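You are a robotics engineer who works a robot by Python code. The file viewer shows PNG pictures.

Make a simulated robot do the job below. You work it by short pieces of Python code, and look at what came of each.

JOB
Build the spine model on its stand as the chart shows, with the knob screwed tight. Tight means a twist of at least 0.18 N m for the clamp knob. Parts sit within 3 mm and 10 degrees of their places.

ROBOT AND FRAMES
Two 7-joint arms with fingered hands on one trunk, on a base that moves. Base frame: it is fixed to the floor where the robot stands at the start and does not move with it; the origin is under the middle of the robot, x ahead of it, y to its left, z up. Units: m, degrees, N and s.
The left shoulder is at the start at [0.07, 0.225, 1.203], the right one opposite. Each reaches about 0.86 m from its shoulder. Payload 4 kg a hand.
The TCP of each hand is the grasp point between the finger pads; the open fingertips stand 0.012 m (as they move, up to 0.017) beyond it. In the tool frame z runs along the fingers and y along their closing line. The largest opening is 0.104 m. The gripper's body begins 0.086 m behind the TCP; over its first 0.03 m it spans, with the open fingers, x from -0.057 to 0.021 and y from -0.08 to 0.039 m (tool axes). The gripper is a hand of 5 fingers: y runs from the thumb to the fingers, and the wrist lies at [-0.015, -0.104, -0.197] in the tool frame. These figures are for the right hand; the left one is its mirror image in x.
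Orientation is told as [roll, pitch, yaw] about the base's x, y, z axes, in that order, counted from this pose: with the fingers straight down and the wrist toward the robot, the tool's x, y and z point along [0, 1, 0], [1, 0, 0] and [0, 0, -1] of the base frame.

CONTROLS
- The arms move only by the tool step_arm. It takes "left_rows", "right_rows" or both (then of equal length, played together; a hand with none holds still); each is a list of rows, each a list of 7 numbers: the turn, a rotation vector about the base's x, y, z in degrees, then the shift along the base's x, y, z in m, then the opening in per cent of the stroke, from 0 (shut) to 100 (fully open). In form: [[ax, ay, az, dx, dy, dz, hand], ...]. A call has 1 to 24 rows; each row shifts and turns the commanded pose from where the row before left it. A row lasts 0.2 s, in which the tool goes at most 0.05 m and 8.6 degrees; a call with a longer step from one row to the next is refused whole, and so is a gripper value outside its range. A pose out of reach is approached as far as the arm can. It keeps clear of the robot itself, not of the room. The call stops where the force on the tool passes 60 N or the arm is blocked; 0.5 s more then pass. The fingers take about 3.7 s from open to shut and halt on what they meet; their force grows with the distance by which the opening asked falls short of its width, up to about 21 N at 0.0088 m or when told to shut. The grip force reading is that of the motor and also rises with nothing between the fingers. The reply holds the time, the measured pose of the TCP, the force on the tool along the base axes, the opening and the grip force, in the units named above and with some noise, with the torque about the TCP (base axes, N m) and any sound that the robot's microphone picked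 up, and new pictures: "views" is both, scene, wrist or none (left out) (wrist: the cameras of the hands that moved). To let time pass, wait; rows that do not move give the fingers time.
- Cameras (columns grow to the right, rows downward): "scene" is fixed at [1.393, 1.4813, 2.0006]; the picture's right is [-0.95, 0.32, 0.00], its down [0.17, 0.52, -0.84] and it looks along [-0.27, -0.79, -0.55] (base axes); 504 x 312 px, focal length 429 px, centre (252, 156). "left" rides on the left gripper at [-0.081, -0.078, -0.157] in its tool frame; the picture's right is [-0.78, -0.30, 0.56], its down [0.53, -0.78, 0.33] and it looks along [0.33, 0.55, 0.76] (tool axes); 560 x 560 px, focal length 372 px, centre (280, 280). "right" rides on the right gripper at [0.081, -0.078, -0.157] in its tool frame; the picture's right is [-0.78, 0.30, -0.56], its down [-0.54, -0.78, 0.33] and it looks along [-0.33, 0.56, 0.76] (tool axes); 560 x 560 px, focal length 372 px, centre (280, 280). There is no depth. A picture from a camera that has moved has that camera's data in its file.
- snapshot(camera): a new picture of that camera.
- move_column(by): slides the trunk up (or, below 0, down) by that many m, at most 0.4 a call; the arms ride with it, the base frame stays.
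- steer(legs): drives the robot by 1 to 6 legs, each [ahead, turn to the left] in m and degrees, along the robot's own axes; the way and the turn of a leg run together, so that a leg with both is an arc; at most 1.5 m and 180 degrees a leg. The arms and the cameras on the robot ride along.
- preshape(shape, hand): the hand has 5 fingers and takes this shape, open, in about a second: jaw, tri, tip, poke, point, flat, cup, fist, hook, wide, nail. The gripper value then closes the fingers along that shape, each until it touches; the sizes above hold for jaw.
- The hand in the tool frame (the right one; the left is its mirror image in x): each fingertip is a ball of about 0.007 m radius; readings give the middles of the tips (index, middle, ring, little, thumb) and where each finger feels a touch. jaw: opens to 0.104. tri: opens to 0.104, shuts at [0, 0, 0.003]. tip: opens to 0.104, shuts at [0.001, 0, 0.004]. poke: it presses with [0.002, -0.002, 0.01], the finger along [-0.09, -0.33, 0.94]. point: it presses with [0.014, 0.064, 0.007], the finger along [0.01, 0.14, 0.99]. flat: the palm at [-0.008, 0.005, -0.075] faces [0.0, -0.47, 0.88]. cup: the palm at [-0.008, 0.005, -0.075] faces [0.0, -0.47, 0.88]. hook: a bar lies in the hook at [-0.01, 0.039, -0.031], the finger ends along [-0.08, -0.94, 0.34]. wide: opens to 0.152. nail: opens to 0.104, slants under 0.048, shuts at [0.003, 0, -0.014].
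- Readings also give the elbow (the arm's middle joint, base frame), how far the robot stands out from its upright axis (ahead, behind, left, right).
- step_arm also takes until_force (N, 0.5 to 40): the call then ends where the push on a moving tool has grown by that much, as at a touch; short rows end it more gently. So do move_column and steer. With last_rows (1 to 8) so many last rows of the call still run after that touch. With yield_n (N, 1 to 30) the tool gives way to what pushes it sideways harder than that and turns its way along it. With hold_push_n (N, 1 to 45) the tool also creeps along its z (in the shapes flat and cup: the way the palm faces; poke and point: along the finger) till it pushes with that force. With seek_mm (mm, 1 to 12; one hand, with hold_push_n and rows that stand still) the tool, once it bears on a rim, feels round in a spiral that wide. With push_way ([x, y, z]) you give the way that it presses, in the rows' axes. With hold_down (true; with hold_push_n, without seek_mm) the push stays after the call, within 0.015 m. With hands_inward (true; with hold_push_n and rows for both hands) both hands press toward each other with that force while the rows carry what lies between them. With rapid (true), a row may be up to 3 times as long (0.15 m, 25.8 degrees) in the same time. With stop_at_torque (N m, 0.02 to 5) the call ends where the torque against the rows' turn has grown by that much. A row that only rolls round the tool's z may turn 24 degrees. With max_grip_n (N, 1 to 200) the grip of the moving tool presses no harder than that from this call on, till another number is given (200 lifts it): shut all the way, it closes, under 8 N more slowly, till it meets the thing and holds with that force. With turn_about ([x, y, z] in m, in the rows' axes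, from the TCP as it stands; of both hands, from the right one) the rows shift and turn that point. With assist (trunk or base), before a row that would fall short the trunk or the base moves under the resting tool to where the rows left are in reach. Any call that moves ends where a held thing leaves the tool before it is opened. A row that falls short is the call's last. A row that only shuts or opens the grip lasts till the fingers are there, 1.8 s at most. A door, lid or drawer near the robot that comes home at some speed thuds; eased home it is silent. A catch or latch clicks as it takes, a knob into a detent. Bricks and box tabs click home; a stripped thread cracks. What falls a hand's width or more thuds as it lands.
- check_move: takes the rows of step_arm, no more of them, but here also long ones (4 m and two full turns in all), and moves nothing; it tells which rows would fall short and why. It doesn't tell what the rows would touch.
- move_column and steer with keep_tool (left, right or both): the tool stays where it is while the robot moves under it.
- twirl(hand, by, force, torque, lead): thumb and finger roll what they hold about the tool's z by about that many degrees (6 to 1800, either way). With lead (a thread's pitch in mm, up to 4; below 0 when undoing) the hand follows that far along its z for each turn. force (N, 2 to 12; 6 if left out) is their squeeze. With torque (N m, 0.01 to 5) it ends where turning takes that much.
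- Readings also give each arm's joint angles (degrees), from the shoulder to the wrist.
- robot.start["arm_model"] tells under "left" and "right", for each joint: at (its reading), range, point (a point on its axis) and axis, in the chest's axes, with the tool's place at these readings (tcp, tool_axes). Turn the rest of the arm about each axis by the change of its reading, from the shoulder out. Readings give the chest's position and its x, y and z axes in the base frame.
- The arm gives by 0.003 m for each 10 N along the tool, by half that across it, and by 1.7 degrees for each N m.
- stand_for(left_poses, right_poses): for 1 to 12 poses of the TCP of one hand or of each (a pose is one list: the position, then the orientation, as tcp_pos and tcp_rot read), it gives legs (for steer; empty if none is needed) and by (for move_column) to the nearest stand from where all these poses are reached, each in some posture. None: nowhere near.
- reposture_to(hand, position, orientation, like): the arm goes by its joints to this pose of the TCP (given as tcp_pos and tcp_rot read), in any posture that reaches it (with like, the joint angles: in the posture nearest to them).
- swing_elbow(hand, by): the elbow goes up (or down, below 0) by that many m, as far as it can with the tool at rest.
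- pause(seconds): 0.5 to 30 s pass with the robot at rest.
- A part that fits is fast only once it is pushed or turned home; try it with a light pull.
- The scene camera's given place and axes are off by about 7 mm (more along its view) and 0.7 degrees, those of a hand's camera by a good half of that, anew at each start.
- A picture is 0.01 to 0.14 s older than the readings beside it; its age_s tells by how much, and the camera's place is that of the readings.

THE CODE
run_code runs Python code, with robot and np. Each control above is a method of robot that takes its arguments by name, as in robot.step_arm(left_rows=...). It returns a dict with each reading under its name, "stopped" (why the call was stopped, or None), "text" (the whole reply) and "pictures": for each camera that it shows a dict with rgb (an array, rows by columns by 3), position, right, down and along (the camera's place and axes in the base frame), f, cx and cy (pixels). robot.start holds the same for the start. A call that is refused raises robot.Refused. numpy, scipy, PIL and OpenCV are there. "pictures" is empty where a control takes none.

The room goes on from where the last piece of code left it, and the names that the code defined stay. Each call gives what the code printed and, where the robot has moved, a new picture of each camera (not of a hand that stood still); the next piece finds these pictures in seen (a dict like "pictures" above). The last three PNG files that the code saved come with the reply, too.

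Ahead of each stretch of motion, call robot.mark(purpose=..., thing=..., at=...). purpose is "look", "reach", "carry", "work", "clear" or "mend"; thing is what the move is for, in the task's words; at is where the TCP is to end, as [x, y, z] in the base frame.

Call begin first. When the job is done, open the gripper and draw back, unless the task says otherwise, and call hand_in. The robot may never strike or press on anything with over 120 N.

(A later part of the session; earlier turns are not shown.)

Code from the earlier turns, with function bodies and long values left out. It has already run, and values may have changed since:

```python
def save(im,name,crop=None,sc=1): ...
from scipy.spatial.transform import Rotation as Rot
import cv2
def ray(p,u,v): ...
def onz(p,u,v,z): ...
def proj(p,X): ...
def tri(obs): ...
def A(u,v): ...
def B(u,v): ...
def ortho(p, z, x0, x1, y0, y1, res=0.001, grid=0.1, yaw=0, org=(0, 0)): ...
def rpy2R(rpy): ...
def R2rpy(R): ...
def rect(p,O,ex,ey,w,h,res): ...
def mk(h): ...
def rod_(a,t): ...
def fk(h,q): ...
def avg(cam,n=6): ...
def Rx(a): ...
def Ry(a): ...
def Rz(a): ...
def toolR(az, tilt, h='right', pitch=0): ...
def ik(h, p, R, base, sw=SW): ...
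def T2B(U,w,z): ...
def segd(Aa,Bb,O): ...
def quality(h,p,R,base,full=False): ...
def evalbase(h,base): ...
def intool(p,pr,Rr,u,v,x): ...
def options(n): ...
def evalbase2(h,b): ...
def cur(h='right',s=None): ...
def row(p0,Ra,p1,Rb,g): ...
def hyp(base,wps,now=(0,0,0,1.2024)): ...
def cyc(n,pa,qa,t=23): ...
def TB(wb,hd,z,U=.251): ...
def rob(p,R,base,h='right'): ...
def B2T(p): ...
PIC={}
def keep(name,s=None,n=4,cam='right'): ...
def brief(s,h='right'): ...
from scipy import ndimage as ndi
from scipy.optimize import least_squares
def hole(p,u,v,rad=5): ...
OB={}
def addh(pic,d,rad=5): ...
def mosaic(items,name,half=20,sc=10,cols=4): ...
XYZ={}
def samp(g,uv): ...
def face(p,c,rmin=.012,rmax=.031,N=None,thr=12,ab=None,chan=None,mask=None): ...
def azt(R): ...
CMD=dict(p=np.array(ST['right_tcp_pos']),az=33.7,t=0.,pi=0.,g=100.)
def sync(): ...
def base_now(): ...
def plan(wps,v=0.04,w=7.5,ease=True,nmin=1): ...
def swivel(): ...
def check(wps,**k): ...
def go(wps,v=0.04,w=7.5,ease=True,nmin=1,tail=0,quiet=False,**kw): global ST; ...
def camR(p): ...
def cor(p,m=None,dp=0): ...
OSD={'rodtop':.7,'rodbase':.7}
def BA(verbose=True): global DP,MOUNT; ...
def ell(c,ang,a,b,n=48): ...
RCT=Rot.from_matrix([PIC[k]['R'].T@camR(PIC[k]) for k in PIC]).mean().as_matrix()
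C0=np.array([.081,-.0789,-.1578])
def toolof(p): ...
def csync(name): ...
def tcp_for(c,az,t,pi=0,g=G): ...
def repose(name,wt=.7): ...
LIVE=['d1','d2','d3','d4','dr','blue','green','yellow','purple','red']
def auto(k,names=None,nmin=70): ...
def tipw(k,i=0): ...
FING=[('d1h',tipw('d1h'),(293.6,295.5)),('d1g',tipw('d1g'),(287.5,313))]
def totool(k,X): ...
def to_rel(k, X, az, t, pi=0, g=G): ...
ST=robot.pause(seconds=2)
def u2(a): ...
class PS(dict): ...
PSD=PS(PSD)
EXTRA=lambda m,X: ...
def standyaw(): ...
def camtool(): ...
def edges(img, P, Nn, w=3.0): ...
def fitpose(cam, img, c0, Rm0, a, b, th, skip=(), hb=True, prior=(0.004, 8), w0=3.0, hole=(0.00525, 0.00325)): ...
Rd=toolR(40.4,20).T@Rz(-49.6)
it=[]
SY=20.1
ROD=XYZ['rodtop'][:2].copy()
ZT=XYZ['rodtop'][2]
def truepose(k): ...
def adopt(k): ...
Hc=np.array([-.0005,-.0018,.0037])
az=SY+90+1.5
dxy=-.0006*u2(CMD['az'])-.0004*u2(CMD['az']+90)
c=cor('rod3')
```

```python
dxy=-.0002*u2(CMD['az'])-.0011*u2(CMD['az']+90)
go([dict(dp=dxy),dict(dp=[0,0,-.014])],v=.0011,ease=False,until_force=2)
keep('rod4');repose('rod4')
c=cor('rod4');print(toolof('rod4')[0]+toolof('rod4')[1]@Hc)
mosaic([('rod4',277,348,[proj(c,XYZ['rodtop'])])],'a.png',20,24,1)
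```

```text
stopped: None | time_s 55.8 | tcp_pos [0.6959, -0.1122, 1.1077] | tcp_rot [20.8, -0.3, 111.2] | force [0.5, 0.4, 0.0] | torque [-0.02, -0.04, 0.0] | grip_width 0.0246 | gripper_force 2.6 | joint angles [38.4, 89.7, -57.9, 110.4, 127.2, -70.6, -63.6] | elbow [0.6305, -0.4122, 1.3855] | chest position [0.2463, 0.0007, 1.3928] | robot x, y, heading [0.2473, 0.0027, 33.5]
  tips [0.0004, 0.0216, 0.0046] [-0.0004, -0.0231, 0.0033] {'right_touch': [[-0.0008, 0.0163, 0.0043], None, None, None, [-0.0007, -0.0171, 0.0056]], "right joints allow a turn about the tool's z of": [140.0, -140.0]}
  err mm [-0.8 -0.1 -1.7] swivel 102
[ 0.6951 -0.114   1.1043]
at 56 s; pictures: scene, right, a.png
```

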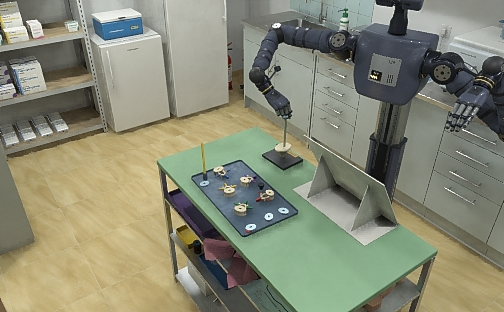

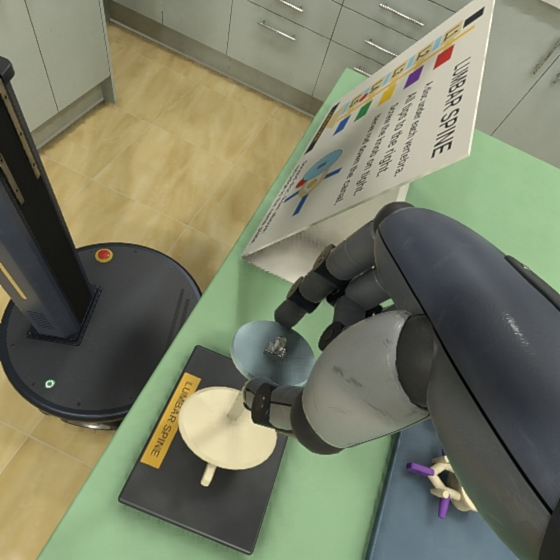

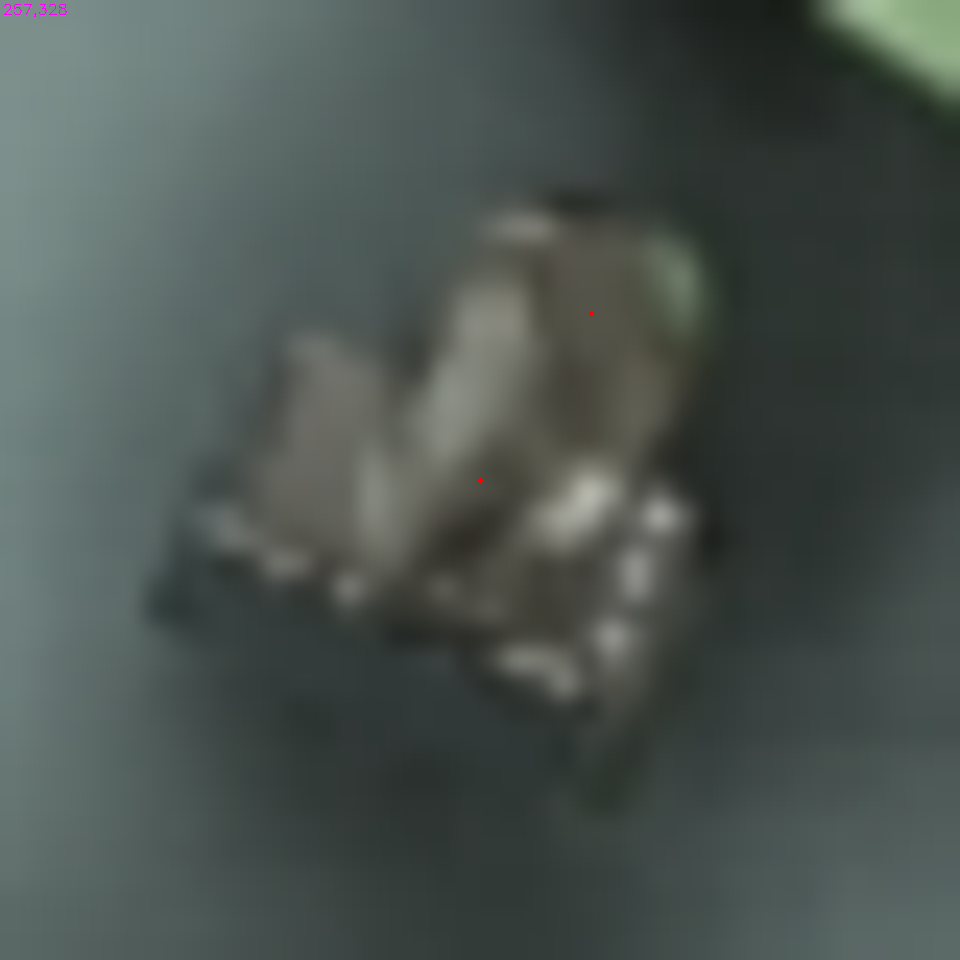

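```python
def slide(dz,slow=.008,f=3,**k):
    global ST
    g=CMD['g'];rows=[];d=dz-slow
    if d>0:
        n=int(np.ceil(d/.02));rows+=[[0,0,0,0,0,-d/n,g]]*n
    n=int(np.ceil(min(slow,dz)/.0016));rows+=[[0,0,0,0,0,-min(slow,dz)/n,g]]*n
    z0=ST['right_tcp_pos'][2];ST=robot.step_arm(right_rows=rows,until_force=f,**k);brief(ST)
    CMD['p']=CMD['p']+[0,0,ST['right_tcp_pos'][2]-z0 if ST['stopped'] else -dz]
slide(1.1043-.9456+.003,slow=.009)
keep('rod5');repose('rod5');print(toolof('rod5')[0]+toolof('rod5')[1]@Hc)
save(PIC['rod5']['rgb'],'a.png',None,2)
```

```text
stopped: stopped in row 12 (right hand): the force on the tool changed by as much as was asked; the commanded pose now lies on the row's line, as far along as the tool got | time_s 63.2 | tcp_pos [0.6958, -0.113, 0.9508] | tcp_rot [20.8, -0.3, 111.2] | force [-0.4, -0.3, 0.0] | torque [-0.03, 0.03, 0.0] | grip_width 0.0244 | gripper_force 2.9 | joint angles [31.2, 75.5, -68.6, 94.1, 121.9, -59.7, -77.0] | elbow [0.6524, -0.3771, 1.3098] | chest position [0.2461, 0.0007, 1.3923] | robot x, y, heading [0.2473, 0.0027, 33.5]
  tips [0.0004, 0.0216, 0.0046] [-0.0004, -0.0231, 0.0033] {'right_touch': [[-0.0007, 0.0162, 0.0032], None, None, None, [-0.0001, -0.017, 0.0042]], "right joints allow a turn about the tool's z of": [40.0, -130.0], 'stopped in row 12 (right hand)': "the force on the tool changed by as much as was asked; the commanded pose now lies on the row's line, as far along as the tool got"}
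[ 0.6957 -0.1148  0.9479]
at 63 s; pictures: scene, right, a.png
```

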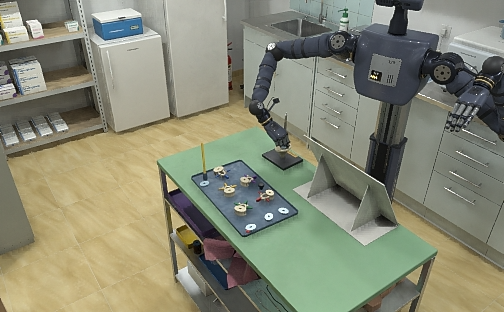

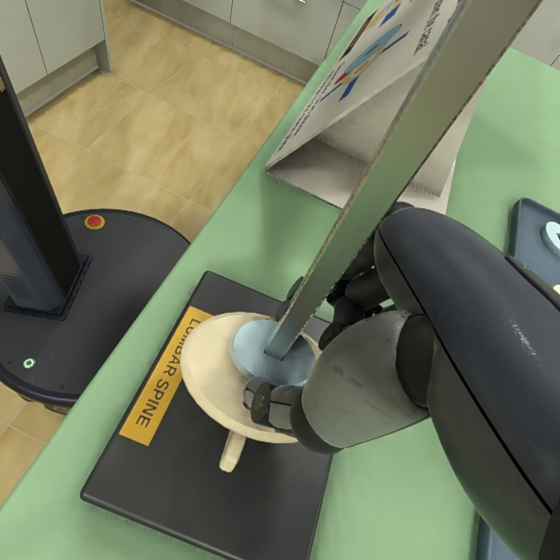

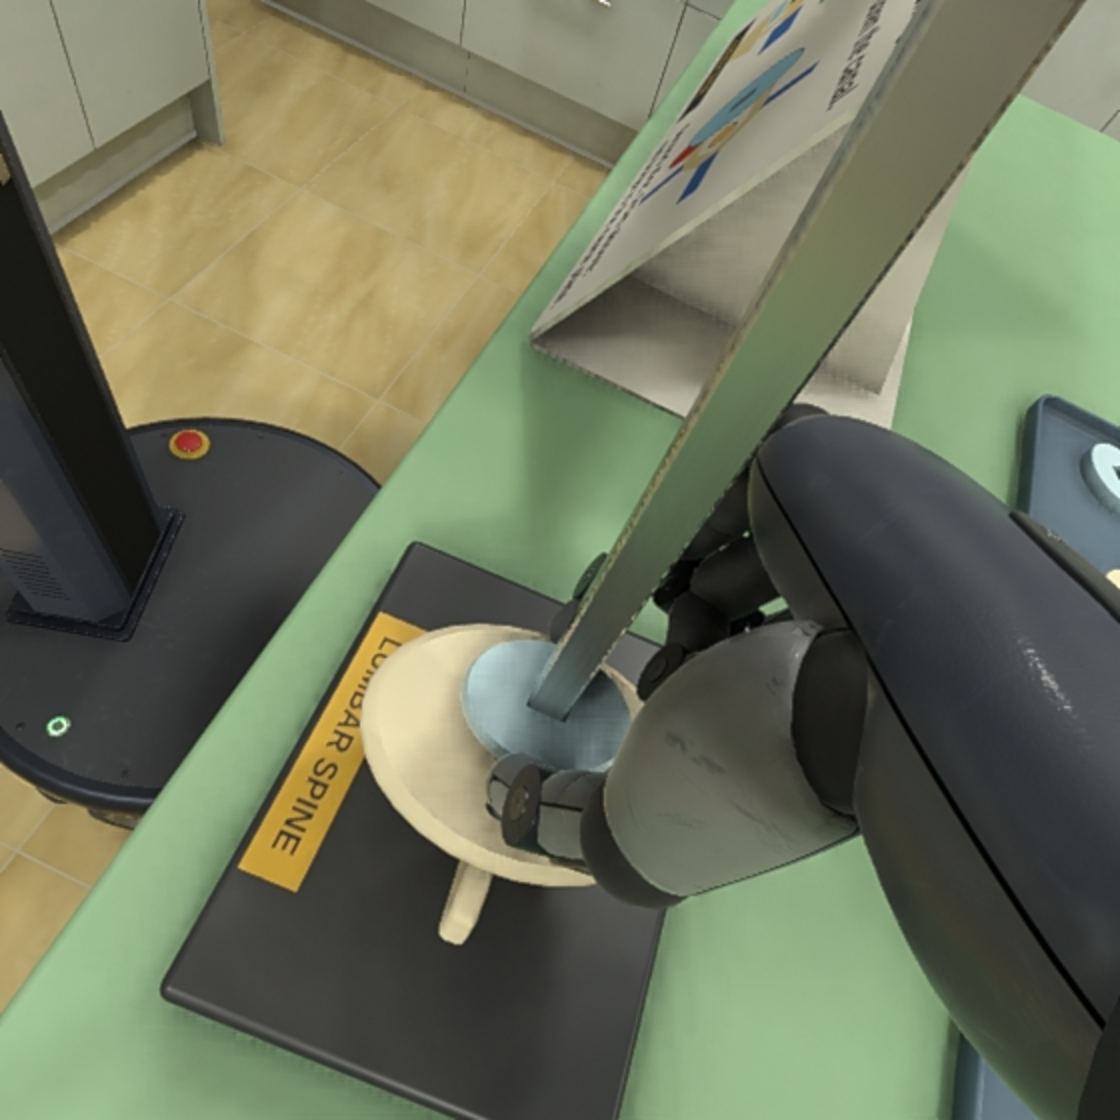

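```python
SEAT=.9508-.0037
ANG={'d2':16.5,'d3':-50.2,'d4':52.6,'dr':12.7,'red':-75.5,'purple':-67.8,'green':-39.8,'yellow':1.0}
for k in('r0','r1'):
    f=face(cor(k,None,DP[k]),XYZ['blue']);print(k,f['c'],f['ang'],f['ab'],f['n'])
OBS=np.array([[ROD[0],ROD[1],z] for z in np.arange(.94,1.121,.02)]+[[1.098,-.068,z] for z in np.arange(.9,1.071,.02)]+[T2B(.714,w,1.125) for w in np.arange(-.10,.33,.03)]+[T2B(.714-.148*t,-.10,1.125-.265*t) for t in np.arange(0,1,.1)])
b=base_now();print(b)
for az in (2,12,22):
    print(az,rob(tcp_for(XYZ['blue']-[0,0,.009],az,20),toolR(az,20),b),[rob(np.r_[ROD,z],toolR(az+178,20),b) for z in(.96,1.05,1.14)])
    w=[dict(dp=.05*u2(SY)+[0,0,.02],g=70),dict(p=XYZ['blue']+[0,0,.05],az=az),dict(dp=[0,0,-.056]),dict(dp=[0,0,.056]),dict(p=[.87,-.11,1.08],az=az+90),dict(p=np.r_[ROD,1.155]+[.04,0,0],az=az+170),dict(p=np.r_[ROD,1.155],az=az+178),dict(p=np.r_[ROD,.96])]
    check(w)
print(quality('right',np.r_[ROD,1.15],toolR(190,20),b,True)[9:17].round(2))
print(tri([(cor('r1',None,DP['r1']),237,45),(cor('r1',None,DP['r1']),237,45),(dict(position=np.r_[tri([(cor('d1t',None,DP['d1t']),510.4,205.6),(cor('r0'),245.7,26.5)])[0][:2],2],along=np.array([0,0,-1.]),right=np.array([1.,0,0]),down=np.array([0,-1.,0]),f=1,cx=0,cy=0),0,0)]),tri([(cor('d1t',None,DP['d1t']),510.4,205.6),(cor('r0'),245.7,26.5)]))
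```

```text
r0 [ 1.02   -0.1041  0.8889] 10.66726088557985 [23.9591 16.2803] 49
r1 [ 1.0215 -0.1013  0.8889] 25.384839266223352 [26.5964 18.2775] 96
(0.2461, 0.0007, np.float64(33.77905579624804), 1.3923)
2 (np.float64(33.73514327849335), (80, 51)) [(np.float64(16.56612279753066), (110, 94)), (np.float64(10.616886372214466), (100, 105)), (np.float64(5.263443933020923), (100, 111))]
50 rows; arm clearance at swivel 40/60/80/100 [-0.033 -0.     0.028  0.051] now 108 | every row is in reach
12 (np.float64(26.008909479170498), (59, 44)) [(np.float64(14.57164837252737), (110, 96)), (np.float64(10.55439811874632), (110, 107)), (np.float64(2.5790633717967353), (110, 113))]
49 rows; arm clearance at swivel 40/60/80/100 [-0.042 -0.01   0.02   0.046] now 108 | every row is in reach
22 (np.float64(14.439301822740347), (40, 32)) [(np.float64(12.799804501300835), (110, 99)), (np.float64(10.65116937083016), (110, 109)), (np.float64(4.074331631441822), (110, 116))]
47 rows; arm clearance at swivel 40/60/80/100 [-0.034 -0.018  0.014  0.042] now 108 | every row is in reach
[[  70.     42.5    59.96  -42.67  113.84  106.31 -129.62  -90.98  -14.62    0.14    1.27]
 [  80.     56.35   65.03  -60.81  113.84  109.51 -121.43  -94.23   -6.43    0.16    1.31]
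 [  90.     75.69   67.49  -84.37  113.84  112.99 -113.4   -97.74    1.6     0.18    1.36]
 [ 100.     96.44   66.51 -109.34  113.84  116.8  -105.59 -101.58    9.41    0.19    1.4 ]
 [ 110.    112.87   62.44 -130.02  113.84  121.02  -98.06 -105.83   16.94    0.2     1.45]
 [ 120.    123.66   56.42 -145.16  113.84  125.75  -90.86 -110.58    1.84    0.2     1.49]
 [ 130.    130.25   49.32 -156.25  113.84  131.08  -84.12 -115.93   -9.25    0.2     1.52]
 [ 140.    134.11   41.65 -164.84  113.84  137.12  -77.93 -121.99  -17.84    0.2     1.55]]
(array([ 1.0892, -0.0787,  1.0555]), [0.0008561635258749093, 0.0008561635258749093, 0.0017123270517498393]) (array([ 1.0891, -0.077 ,  0.9007]), [0.00012716087134513666, 0.00012716087134497642])
at 63 s; pictures: scene
```

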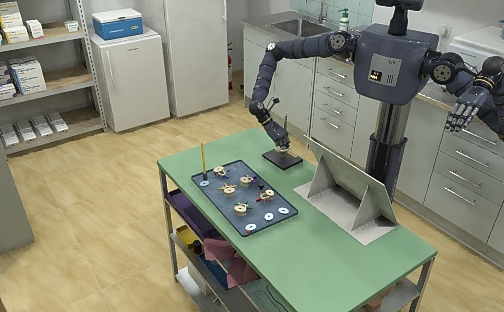

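```python
XYZ['nerve']=np.array([1.089,-.0775,1.0555])
OBS=np.array([[ROD[0],ROD[1],z] for z in np.arange(.94,1.121,.02)]+[[1.089,-.0775,z] for z in np.arange(.9,1.061,.02)]+[T2B(.714,w,1.125) for w in np.arange(-.10,.33,.03)]+[T2B(.714-.148*t,-.10,1.125-.265*t) for t in np.arange(0,1,.1)])
robot.mark(purpose="clear",thing="first disc",at=[0.745,-0.095,0.975])
go([dict(g=45,dp=[0,0,.0005])],tail=1,quiet=True)
hov=tcp_for(XYZ['blue']+[0,0,.04],13,20)-.012*u2(13)
w=[dict(dp=.045*u2(SY)+[0,0,.02],g=55),dict(p=[.87,-.10,1.01],az=82,g=65),dict(p=hov+[-.04,0,.035],az=30,t=20,pi=0),dict(p=hov,az=13)]
if check(w):
    robot.mark(purpose="reach",thing="blue vertebra L5",at=[1.022,-0.102,0.884])
    go(w,tail=1);keep('bh');repose('bh');save(PIC['bh']['rgb'],'a.png',None,2)
    f=face(cor('bh'),XYZ['blue']);print(f['c'],f['ang'],f['ab'],f['n'])
```

```text
16 rows; arm clearance at swivel 40/60/80/100 [0.055 0.07  0.079 0.083] now 109 | every row is in reach
stopped: None | time_s 68.7 | tcp_pos [1.0095, -0.1044, 0.9323] | tcp_rot [20.4, -0.4, 12.8] | force [0.3, 0.5, -0.1] | torque [0.0, 0.02, -0.02] | grip_width 0.0666 | gripper_force 0.0 | joint angles [47.8, 63.7, -80.5, 60.4, 108.5, -15.4, 5.9] | elbow [0.692, -0.3194, 1.2875] | chest position [0.2456, -0.0003, 1.3912] | robot x, y, heading [0.2473, 0.0027, 33.5]
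  tips [-0.0001, 0.0399, 0.0043] [0.0, -0.041, 0.0028] {"right joints allow a turn about the tool's z of": [0.0, 0.0]}
  err mm [-1.9  0.2  0.1] swivel 109
[ 1.0207 -0.1007  0.8889] 25.07466464744779 [25.7059 18.1264] 105
at 69 s; pictures: scene, right, a.png
```

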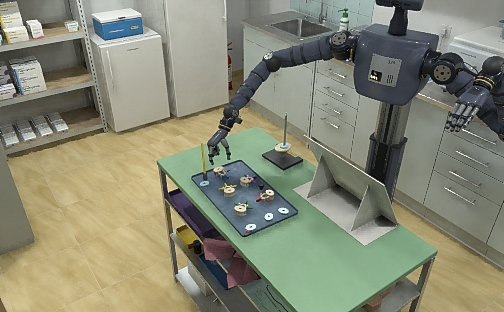

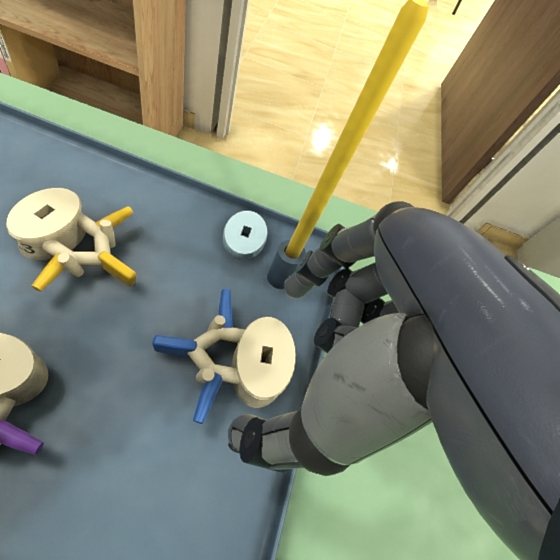

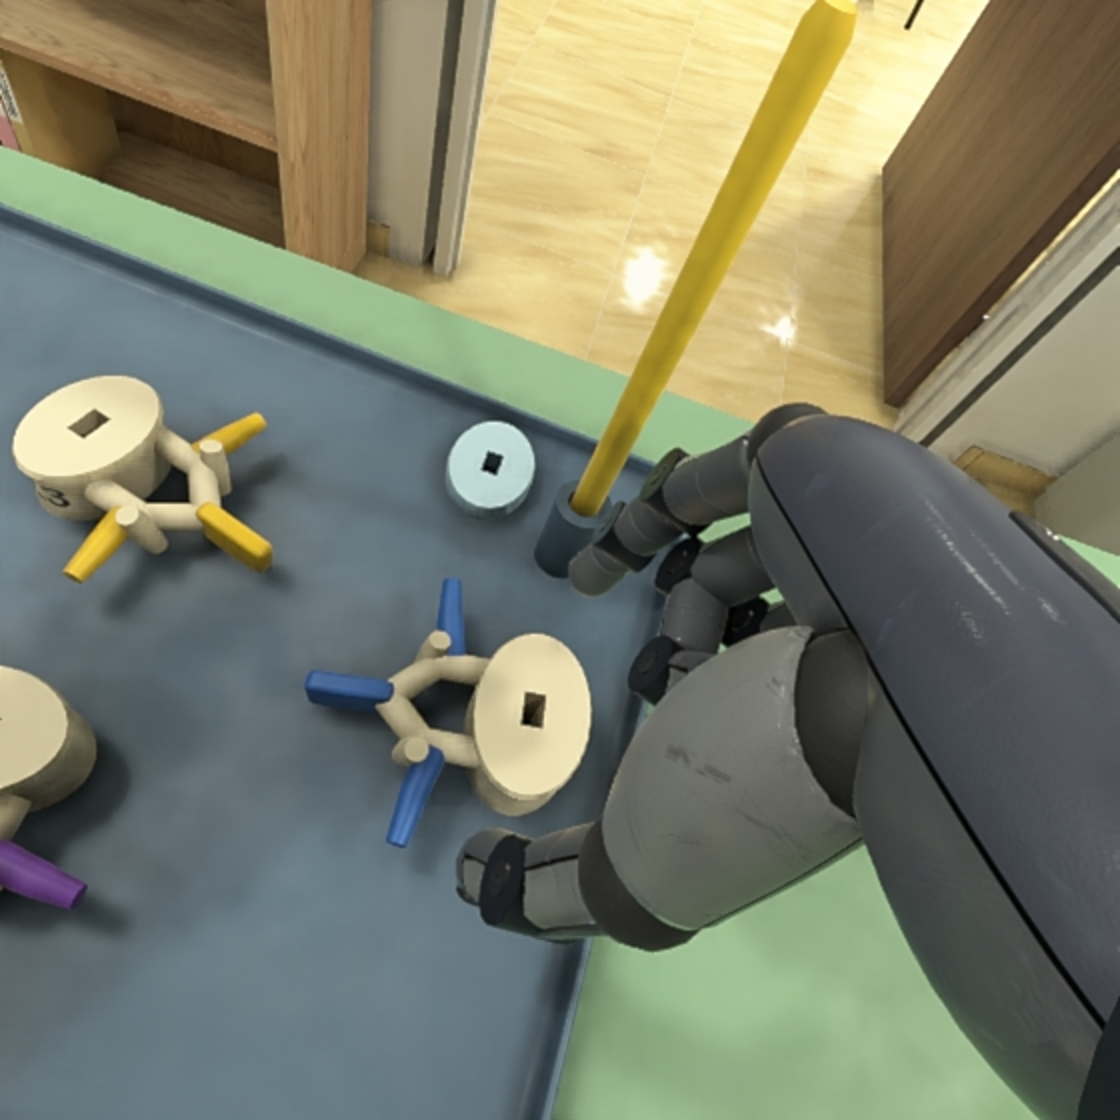

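```python
OB['blue']['bh']=f['cuv'];auto('bh',['yellow','d2'])
OB['nerve']={'r1':(237.3,45),'bh':(418.5,1.5)};OSD['nerve']=.8
OB['holder']={'d1t':(510.4,205.6),'r0':(245.7,26.5),'bh':(291.8,252)};OSD['holder']=.7
BA(False);print(XYZ['blue'],XYZ['nerve'],XYZ['holder'],DP['bh'])
adopt('bh');c=XYZ['blue'];G=np.array([0,-.0008,.0036])
w=[dict(p=tcp_for(c+[0,0,.016],15,20,0,G),az=15,t=20,pi=0),dict(p=tcp_for(c-[0,0,.010],15,20,0,G))]
if check(w):
    go(w,v=.012,tail=1)
    keep('bl',n=2);repose('bl');f=face(cor('bl'),c);print(f['c'],f['ang'],f['n'],tipw('bl',0),tipw('bl',4),(tipw('bl',0)+tipw('bl',4))/2)
```

```text
bh yellow [1.0168 0.0688 0.8894] 1.3 [23.23 16.95] 118
bh d2 [ 1.1026 -0.0346  0.8737] 17.0 [21.71 16.33] 115
cost 17.110019374664166 103 mount [-0.4146 -0.7705  0.2644] [ 1.2866 -0.335   6.7955] sd [0.0618 0.0663 0.0813] [0.4159 0.4663 0.8801]
[ 1.0211 -0.1008  0.8893] [ 1.0893 -0.0793  1.0555] [ 1.0894 -0.0766  0.9005] [ 0.0007 -0.0002 -0.0003]
adopt [-1.1  0.3 -0.2] [-0.24  0.51 -0.41]
3 rows; arm clearance at swivel 40/60/80/100 [0.068 0.09  0.107 0.119] now 109 | every row is in reach
stopped: None | time_s 70.4 | tcp_pos [1.0211, -0.1029, 0.8818] | tcp_rot [19.8, 0.1, 15.1] | force [-0.5, -0.9, 0.3] | torque [-0.01, -0.02, 0.0] | grip_width 0.0666 | gripper_force 0.1 | joint angles [40.2, 51.9, -65.5, 41.7, 119.8, -22.3, -19.5] | elbow [0.6915, -0.2728, 1.23] | chest position [0.2458, -0.0001, 1.3912] | robot x, y, heading [0.2473, 0.0027, 33.5]
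  tips [-0.0001, 0.0399, 0.0043] [0.0, -0.041, 0.0028] {"right joints allow a turn about the tool's z of": [0.0, 0.0]}
  err mm [-1.1 -1.1 -0.9] swivel 97
[ 1.0197 -0.1013  0.8893] 24.774450747825256 98 [ 1.0594 -0.0904  0.8776] [ 0.9814 -0.1119  0.8792] [ 1.0204 -0.1011  0.8784]
at 70 s; pictures: scene, right
```

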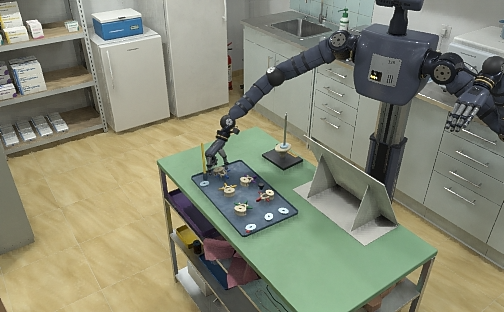

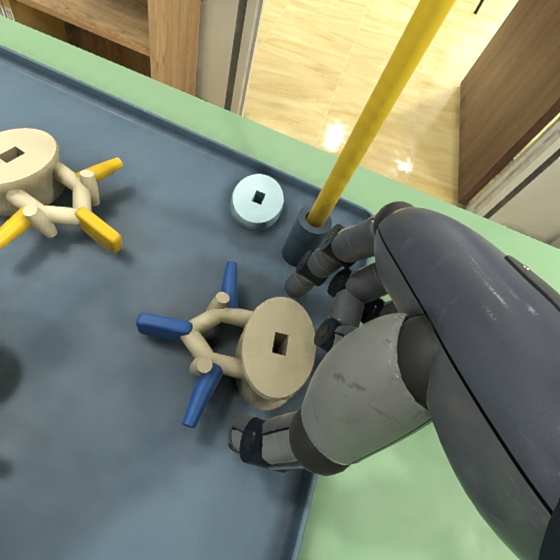

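```python
go([dict(g=0)],tail=3,max_grip_n=6)
keep('bg',n=2);repose('bg')
robot.mark(purpose="carry",thing="blue vertebra L5",at=[0.695,-0.113,0.965])
go([dict(dp=[-.002,0,.016])],v=.006)
keep('bu',n=3);repose('bu')
Rd=toolR(15,20).T@Rz(25);it=[]
c0=totool('bl',f['c'])
for k in ['bl','bg','bu']:
    H=fitpose(camtool(),PIC[k]['rgb'],c0,Rd,.0256,.0181,.025,skip=[(-10,12),(170,15),(-130,25)],hb=False,w0=4);print(k,H['c'],H['x'],H['n'],H['cuv']);it.append((k,H['cuv'][0]-40,H['cuv'][1],H['uv']))
mosaic(it[1:],'a.png',110,3,2)
```

```text
stopped: None | time_s 72.5 | tcp_pos [1.0212, -0.103, 0.8818] | tcp_rot [19.8, 0.1, 15.1] | force [0.8, 0.0, 0.1] | torque [0.01, -0.03, -0.04] | grip_width 0.0465 | gripper_force 6.3 | joint angles [40.2, 52.0, -65.5, 41.8, 119.8, -22.3, -19.5] | elbow [0.6915, -0.2728, 1.23] | chest position [0.2458, -0.0001, 1.3912] | robot x, y, heading [0.2473, 0.0027, 33.5]
  tips [0.0001, 0.028, 0.004] [0.0003, -0.0336, 0.0037] {'right_mean force': [0.15, -0.19, 0.08], 'right_touch': [[0.0005, 0.0233, 0.0037], None, None, None, [-0.001, -0.028, 0.003]], "right joints allow a turn about the tool's z of": [0.0, 0.0]}
  err mm [-1.  -1.2 -0.9] swivel 97
stopped: None | time_s 73.8 | tcp_pos [1.0191, -0.1029, 0.8975] | tcp_rot [19.8, 0.2, 15.1] | force [-0.6, -0.2, -0.4] | torque [-0.04, -0.03, 0.0] | grip_width 0.0463 | gripper_force 6.5 | joint angles [41.5, 55.4, -68.6, 47.2, 116.9, -21.0, -13.3] | elbow [0.6886, -0.2867, 1.2444] | chest position [0.2459, -0.0001, 1.3912] | robot x, y, heading [0.2473, 0.0027, 33.5]
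  tips [0.0001, 0.028, 0.004] [0.0003, -0.0336, 0.0037] {'right_touch': [[0.0004, 0.0242, 0.0041], None, None, None, [-0.0007, -0.028, 0.0039]], "right joints allow a turn about the tool's z of": [0.0, 0.0]}
  err mm [-1.1 -1.1 -1.2] swivel 99
bl [ 0.0036 -0.0013 -0.0067] [-0.09  0.02  0.03  1.65  0.08 -0.78] (92, 100) [280.3562 343.6043]
bg [ 0.0039 -0.0029 -0.0068] [ 0.3  -1.59 -0.11  1.38  0.61 -0.91] (96, 100) [278.849  346.1453]
bu [ 0.0038 -0.0024 -0.0058] [ 0.19 -1.16  0.94 -0.98  0.54 -0.46] (95, 100) [278.1132 345.8866]
at 74 s; pictures: scene, right, a.png
```

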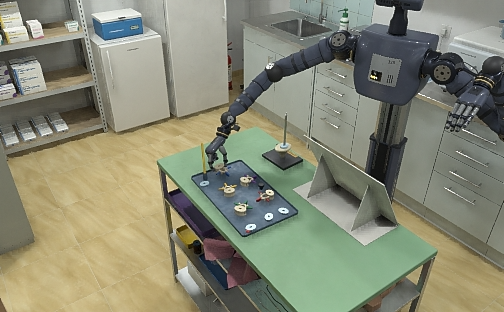

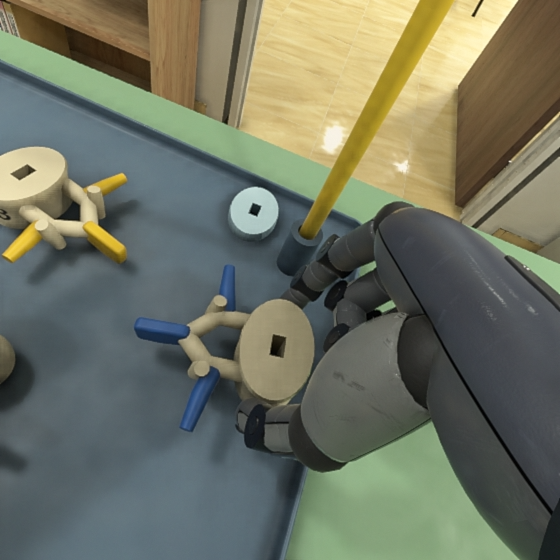

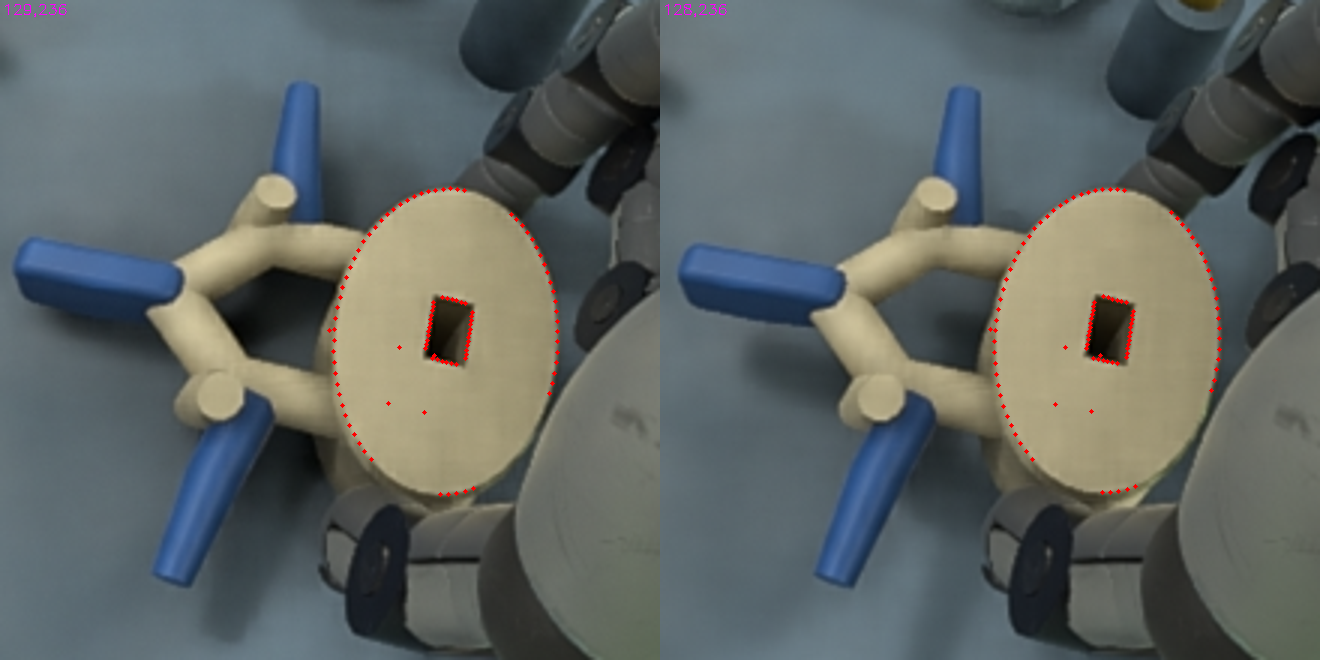

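```python
LIVE.remove('blue')
HUE={'blue':(100,120,110),'green':(62,85,130),'yellow':(15,30,150),'purple':(125,155,80),'red':(172,8,120)}
def mkmodel(k,c0,Rd,a,b,col,skip=()):
    cam=camtool();img=PIC[k]['rgb']
    H=fitpose(cam,img,c0,Rd,a,b,.025,skip=skip,hb=False,w0=4)
    # upright on the tray: keep only the fitted yaw
    up=Rd[:,2];ex=H['R'][:,0]-up*(H['R'][:,0]@up);ex/=np.linalg.norm(ex);Rm=np.c_[ex,np.cross(up,ex),up]
    def back(uv,z):
        o,d=ray(cam,*uv);return o+d*((c0-o)@up+z)/(d@up)
    c=back(H['cuv'],0);f=face(dict(cam,rgb=img),c,N=Rm);Rm=Rm@Rz(f['ang']);c=f['c']
    t=np.radians(np.arange(0,360,4));km=np.ones(len(t),bool)
    for a0,hw in skip: km&=np.abs((np.degrees(t)-a0+180)%360-180)>hw
    t=t[km];M=[np.c_[a*np.cos(t),b*np.sin(t),0*t]];T=[np.c_[-a*np.sin(t),b*np.cos(t),0*t]];hx,hy=.00525,.00325
    for sg in(1,-1):
        s=np.linspace(-.75,.75,12);M.append(np.c_[s*hx,0*s+sg*hy,0*s]);T.append(np.c_[1+0*s,0*s,0*s])
        s=np.linspace(-.6,.6,6);M.append(np.c_[0*s+sg*hx,s*hy,0*s]);T.append(np.c_[0*s,1+0*s,0*s])
    hsv=cv2.cvtColor(img.astype(np.uint8),cv2.COLOR_RGB2HSV);h0,h1,s0=HUE[col];hh=hsv[...,0]
    m=(((hh>=h0)&(hh<=h1)) if h0<h1 else ((hh>=h0)|(hh<=h1)))&(hsv[...,1]>s0)&(hsv[...,2]>45)
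    yy,xx=np.mgrid[:560,:560];m&=np.hypot(xx-H['cuv'][0],yy-H['cuv'][1])<155;m=ndi.binary_opening(m,iterations=2)
    for ct in cv2.findContours(m.astype(np.uint8),cv2.RETR_EXTERNAL,cv2.CHAIN_APPROX_NONE)[0]:
        if cv2.contourArea(ct)<120: continue
        q=ndi.gaussian_filter1d(ct[:,0]+.5,2.5,axis=0,mode='wrap');X=(np.array([back(uv,-.012) for uv in q])-c)@Rm
        M.append(X[::3]);T.append((np.roll(X,-1,0)-np.roll(X,1,0))[::3])
    M=np.vstack(M);T=np.vstack(T);T/=np.linalg.norm(T,axis=1)[:,None]
    P_=proj(cam,c+M@Rm.T);D=proj(cam,c+(M+1e-4*T)@Rm.T)-P_;D/=np.linalg.norm(D,axis=1)[:,None]
    E,g,ok=edges(img,P_,np.c_[-D[:,1],D[:,0]],2.);ok&=g>6
    M=(np.array([back(e,z) for e,z in zip(E,M[:,2])])-c)@Rm
    return dict(M=M[ok],T=T[ok],c=c,R=Rm,x=np.zeros(6))
def track(md,k):
    cam=camtool();img=PIC[k]['rgb'];M,T,x=md['M'],md['T'],md['x']
    def PR(x,M): return proj(cam,md['c']+x[:3]+M@(md['R']@Rot.from_rotvec(x[3:]).as_matrix()).T)
    for w in (5,4,3,2,1.5,1.2):
        P_=PR(x,M);D=PR(x,M+T*1e-4)-P_;D/=np.linalg.norm(D,axis=1)[:,None];Nn=np.c_[-D[:,1],D[:,0]]
        E,g,ok=edges(img,P_,Nn,w);ok&=g>5
        s=least_squares(lambda x:np.r_[np.sum((PR(x,M[ok])-E[ok])*Nn[ok],1)/.25,x[:3]/.001,x[3:]/.1],x,loss='cauchy',f_scale=1.5 if w<3 else 4,x_scale=[.001]*3+[.03]*3);x=s.x
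    md['x']=x;H=dict(c=md['c']+x[:3],R=md['R']@Rot.from_rotvec(x[3:]).as_matrix(),uv=PR(x,M),cuv=PR(x,np.zeros(3)))
    print('track',k,(x[:3]*1000).round(2),np.degrees(x[3:]).round(2),int((np.abs(s.fun[:-6])<2).sum()),len(M));return H
md=mkmodel('bl',c0,toolof('bl')[1].T@Rz(25),.0256,.0181,'blue',[(-10,12),(170,15),(-130,25)])
print(md['c'],Rot.from_matrix(toolof('bl')[1]@md['R']).as_euler('xyz',degrees=True))
for k in('bg','bu'): H=track(md,k)
def pose_for(H,top,yaw,near):
    R=Rz(yaw)@H['R'].T;a,t,pi=azt(R);a+=360*round((near-a)/360)
    return dict(p=np.array(top)-R@H['c'],az=a,t=t,pi=pi)
ROD=np.array([.6951,-.1140])
tg=pose_for(H,np.r_[ROD,ZT+.025+.008],SY+180,190);print(tg)
w=[dict(p=[.985,-.105,.98],az=25),dict(p=[.88,-.12,1.10],az=95),dict(p=tg['p']+[.035,0,.022],az=175,t=tg['t'],pi=tg['pi']),tg]
check(w+[dict(dp=[0,0,-.18])])
mosaic([('bu',H['cuv'][0]-40,H['cuv'][1],H['uv'])],'a.png',110,4,1)
```

```text
[ 0.0036 -0.0013 -0.0067] [ 0.      0.     24.7162]
track bg [ 0.48 -1.73 -0.34] [-0.15  0.61 -0.  ] 199 209
track bu [ 0.66 -1.56  0.11] [-1.55  1.15  0.08] 185 209
{'p': array([ 0.6919, -0.113 ,  1.1445]), 'az': np.float64(190.4526773018759), 't': np.float64(21.496014942380377), 'pi': np.float64(-0.7941429771654972)}
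30 rows; arm clearance at swivel 40/60/80/100 [-0.041 -0.011  0.021  0.048] now 99 | every row is in reach
at 74 s; pictures: scene, a.png
```

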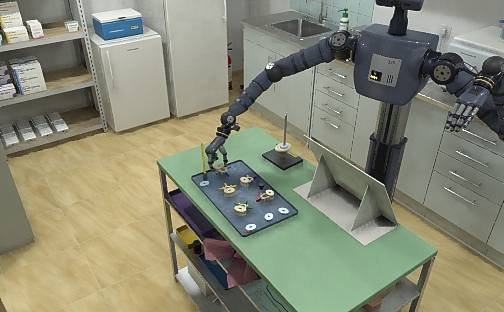

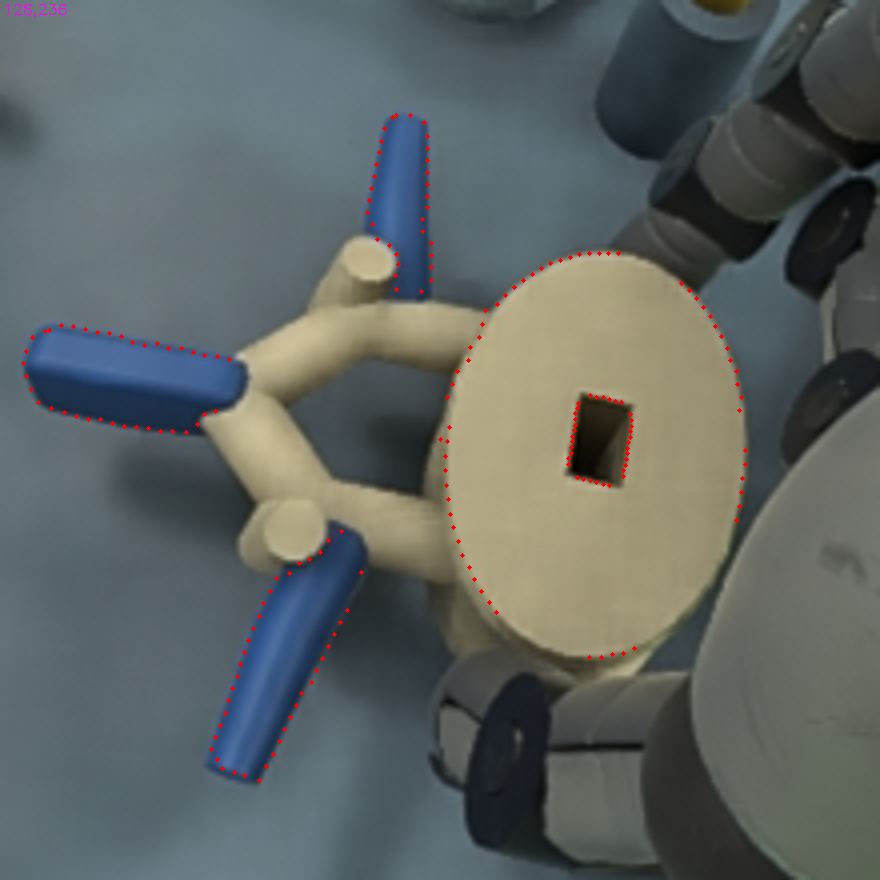

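```python
go(w,w=8.,tail=1)
keep('b1');repose('b1');H=track(md,'b1')
t,R=toolof('b1');print(t+R@H['c'],Rot.from_matrix(R@H['R']).as_euler('xyz',degrees=True))
def rodpts(z0=.95,z1=1.107):
    return np.array([np.r_[ROD,z]+Rz(SY)@[sx*.00465,sy*.00265,0] for z in np.arange(z1,z0,-.01) for sx in(1,-1) for sy in(1,-1)])
mosaic([('b1',250,395,proj(cor('b1'),rodpts()))],'a.png',70,7,1)
```

```text
stopped: None | time_s 79.5 | tcp_pos [0.6894, -0.1144, 1.1422] | tcp_rot [21.4, -0.7, -169.6] | force [0.1, -0.2, -0.2] | torque [0.04, -0.01, 0.01] | grip_width 0.0462 | gripper_force 5.6 | joint angles [74.8, 66.5, -85.1, 114.0, 112.3, -113.4, -96.8] | elbow [0.7151, -0.3117, 1.3532] | chest position [0.2462, -0.0005, 1.3924] | robot x, y, heading [0.2473, 0.0027, 33.5]
  tips [0.0001, 0.028, 0.004] [0.0002, -0.0329, 0.0033] {'right_touch': [[0.0014, 0.0234, 0.0036], None, None, None, [-0.0014, -0.0284, 0.0033]], "right joints allow a turn about the tool's z of": [110.0, -100.0]}
  err mm [-2.5 -1.4 -2.3] swivel 90
track b1 [ 0.56 -1.68 -0.17] [-1.9   1.31  0.57] 175 209
[ 0.6923 -0.1152  1.1504] [  -0.3825    0.3072 -159.3624]
at 80 s; pictures: scene, right, a.png
```

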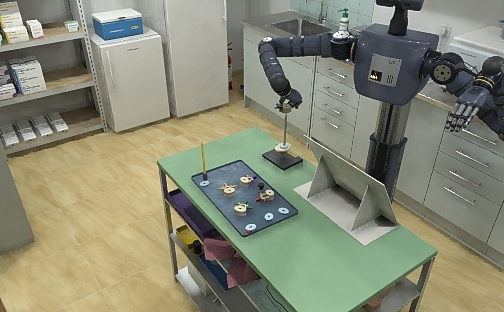

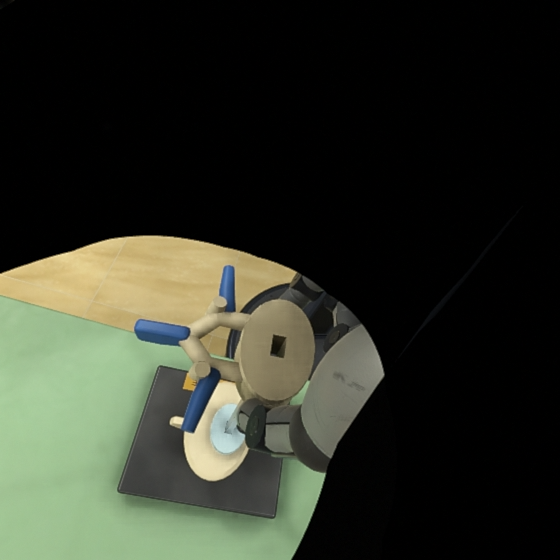

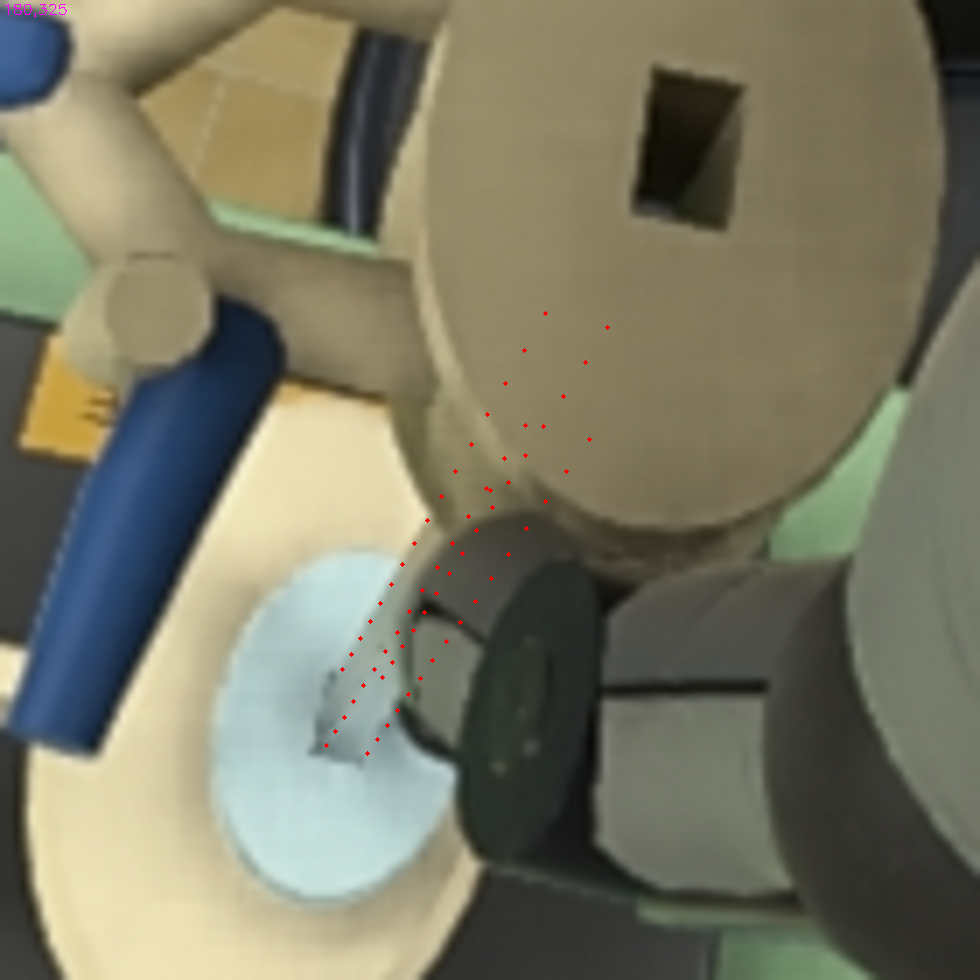

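```python
ST=robot.swing_elbow(hand='right',by=0.08);brief(ST);print(swivel())
keep('b2');repose('b2');H=track(md,'b2')
t,R=toolof('b2');print(t+R@H['c'],Rot.from_matrix(R@H['R']).as_euler('xyz',degrees=True))
mosaic([('b2',250,395,proj(cor('b2'),rodpts()))],'a.png',70,7,1)
```

```text
stopped: None | time_s 81.1 | tcp_pos [0.6896, -0.1142, 1.1422] | tcp_rot [21.4, -0.7, -169.6] | force [-0.6, -0.5, -0.6] | torque [0.02, -0.01, 0.01] | grip_width 0.0462 | gripper_force 5.9 | joint angles [108.7, 62.2, -126.5, 113.9, 119.9, -99.2, -104.0] | elbow [0.7228, -0.2933, 1.4352] | chest position [0.2465, 0.0002, 1.391] | robot x, y, heading [0.2473, 0.0027, 33.5]
  tips [0.0001, 0.028, 0.004] [0.0002, -0.0329, 0.0033] {'right_touch': [[0.0002, 0.0244, 0.0044], None, None, None, [-0.001, -0.0277, 0.0031]]}
109
track b2 [ 0.68 -1.79 -0.31] [-2.19  1.11  0.51] 178 209
[ 0.6926 -0.1151  1.1505] [  -0.6819    0.0766 -159.4835]
at 81 s; pictures: scene, a.png
```

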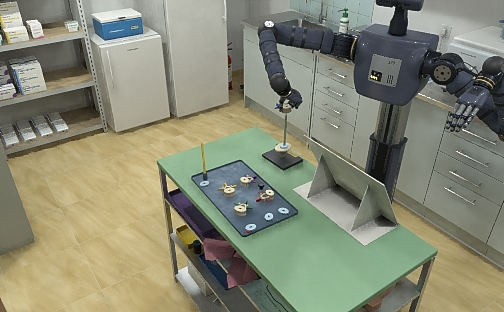

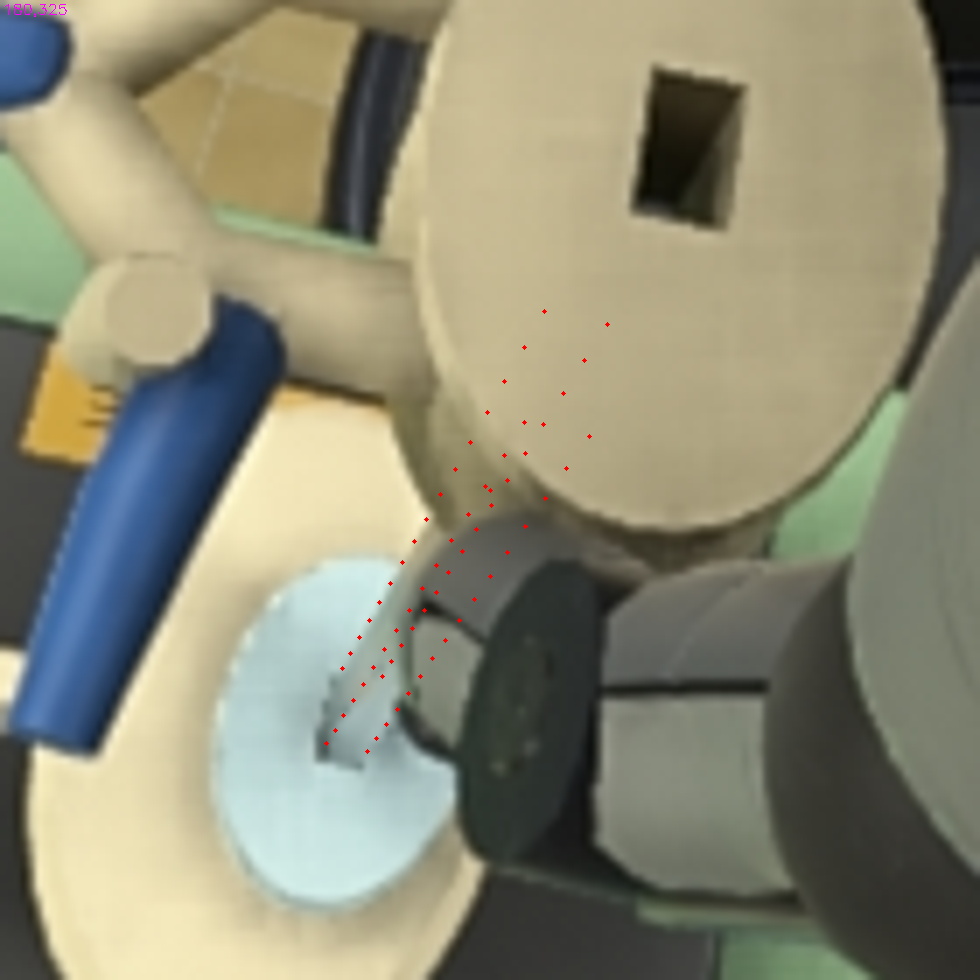

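```python
def locate(k,ztop,a,b,skip,gain=.8):
    c=cor(k);F=fitpose(c,PIC[k]['rgb'],np.r_[ROD,ztop],Rz(SY),a,b,.009,skip=skip,hb=False,prior=(.002,.7),w0=2.5)
    X=onz(c,*F['cuv'],ztop);DP[k]=np.r_[ROD-X[:2],0]*gain;print('locate',k,(DP[k]*1000).round(2),F['x'],F['n']);return F
F=locate('b2',.947,.0216,.0162,[(125,70)]);print(F['cuv'])
adopt('b2')
tg=pose_for(H,np.r_[ROD,ZT+.025+.003],SY+180,190);print(tg)
go([tg,dict(dp=[0,0,-.012])],v=.0016,ease=False,until_force=2)
def holeview(k,H,name='a.png',gam=.6,half=18,extra=()):
    p=dict(PIC[k]);p['rgb']=255*(p['rgb']/255)**gam
    t,R=truepose(k);cam=camtool();d=ZT-(t+R@H['c'])[2]
    circ=proj(cam,H['c']+ell(np.array([0,0,d]),0,2.6,2.6,24)@H['R'].T)
    print('stud top rel. to part top',round(d*1000,1),'part',t+R@H['c'],Rot.from_matrix(R@H['R']).as_euler('xyz',degrees=True).round(1))
    mosaic([(p,*H['cuv'],circ)],name,half,24,1)
keep('b3');repose('b3');H=track(md,'b3');holeview('b3',H)
```

```text
locate b2 [0.27 0.08 0.  ] [  2.94  -0.21  16.54   0.18 -10.33  -3.62] (74, 91)
[229.518  427.9999]
adopt [-2.4 -1.2 -2.1] [-0.01 -0.06  0.11]
{'p': array([ 0.6918, -0.1132,  1.1391]), 'az': np.float64(190.02256331112102), 't': np.float64(22.12030383068297), 'pi': np.float64(-0.6356052262040123)}
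stopped: None | time_s 83.5 | tcp_pos [0.6948, -0.113, 1.1283] | tcp_rot [21.8, -0.5, -169.8] | force [0.7, -0.2, 0.0] | torque [0.02, 0.0, -0.03] | grip_width 0.0458 | gripper_force 6.1 | joint angles [106.3, 61.2, -126.6, 112.1, 118.7, -97.8, -104.6] | elbow [0.7298, -0.2866, 1.4304] | chest position [0.2466, 0.0003, 1.391] | robot x, y, heading [0.2473, 0.0027, 33.5]
  tips [0.0001, 0.028, 0.004] [-0.0003, -0.0335, 0.0024] {'right_touch': [[0.0014, 0.0227, 0.0041], None, None, None, [-0.0011, -0.0277, 0.0038]], "right joints allow a turn about the tool's z of": [120.0, -100.0]}
  err mm [3.  0.2 1.2] swivel 110
track b3 [ 0.93 -2.03  0.02] [-1.98  0.95 -0.23] 186 209
stud top rel. to part top -17.3 part [ 0.6983 -0.1145  1.1365] [  -0.     0.  -160.5]
at 84 s; pictures: scene, right, a.png
```

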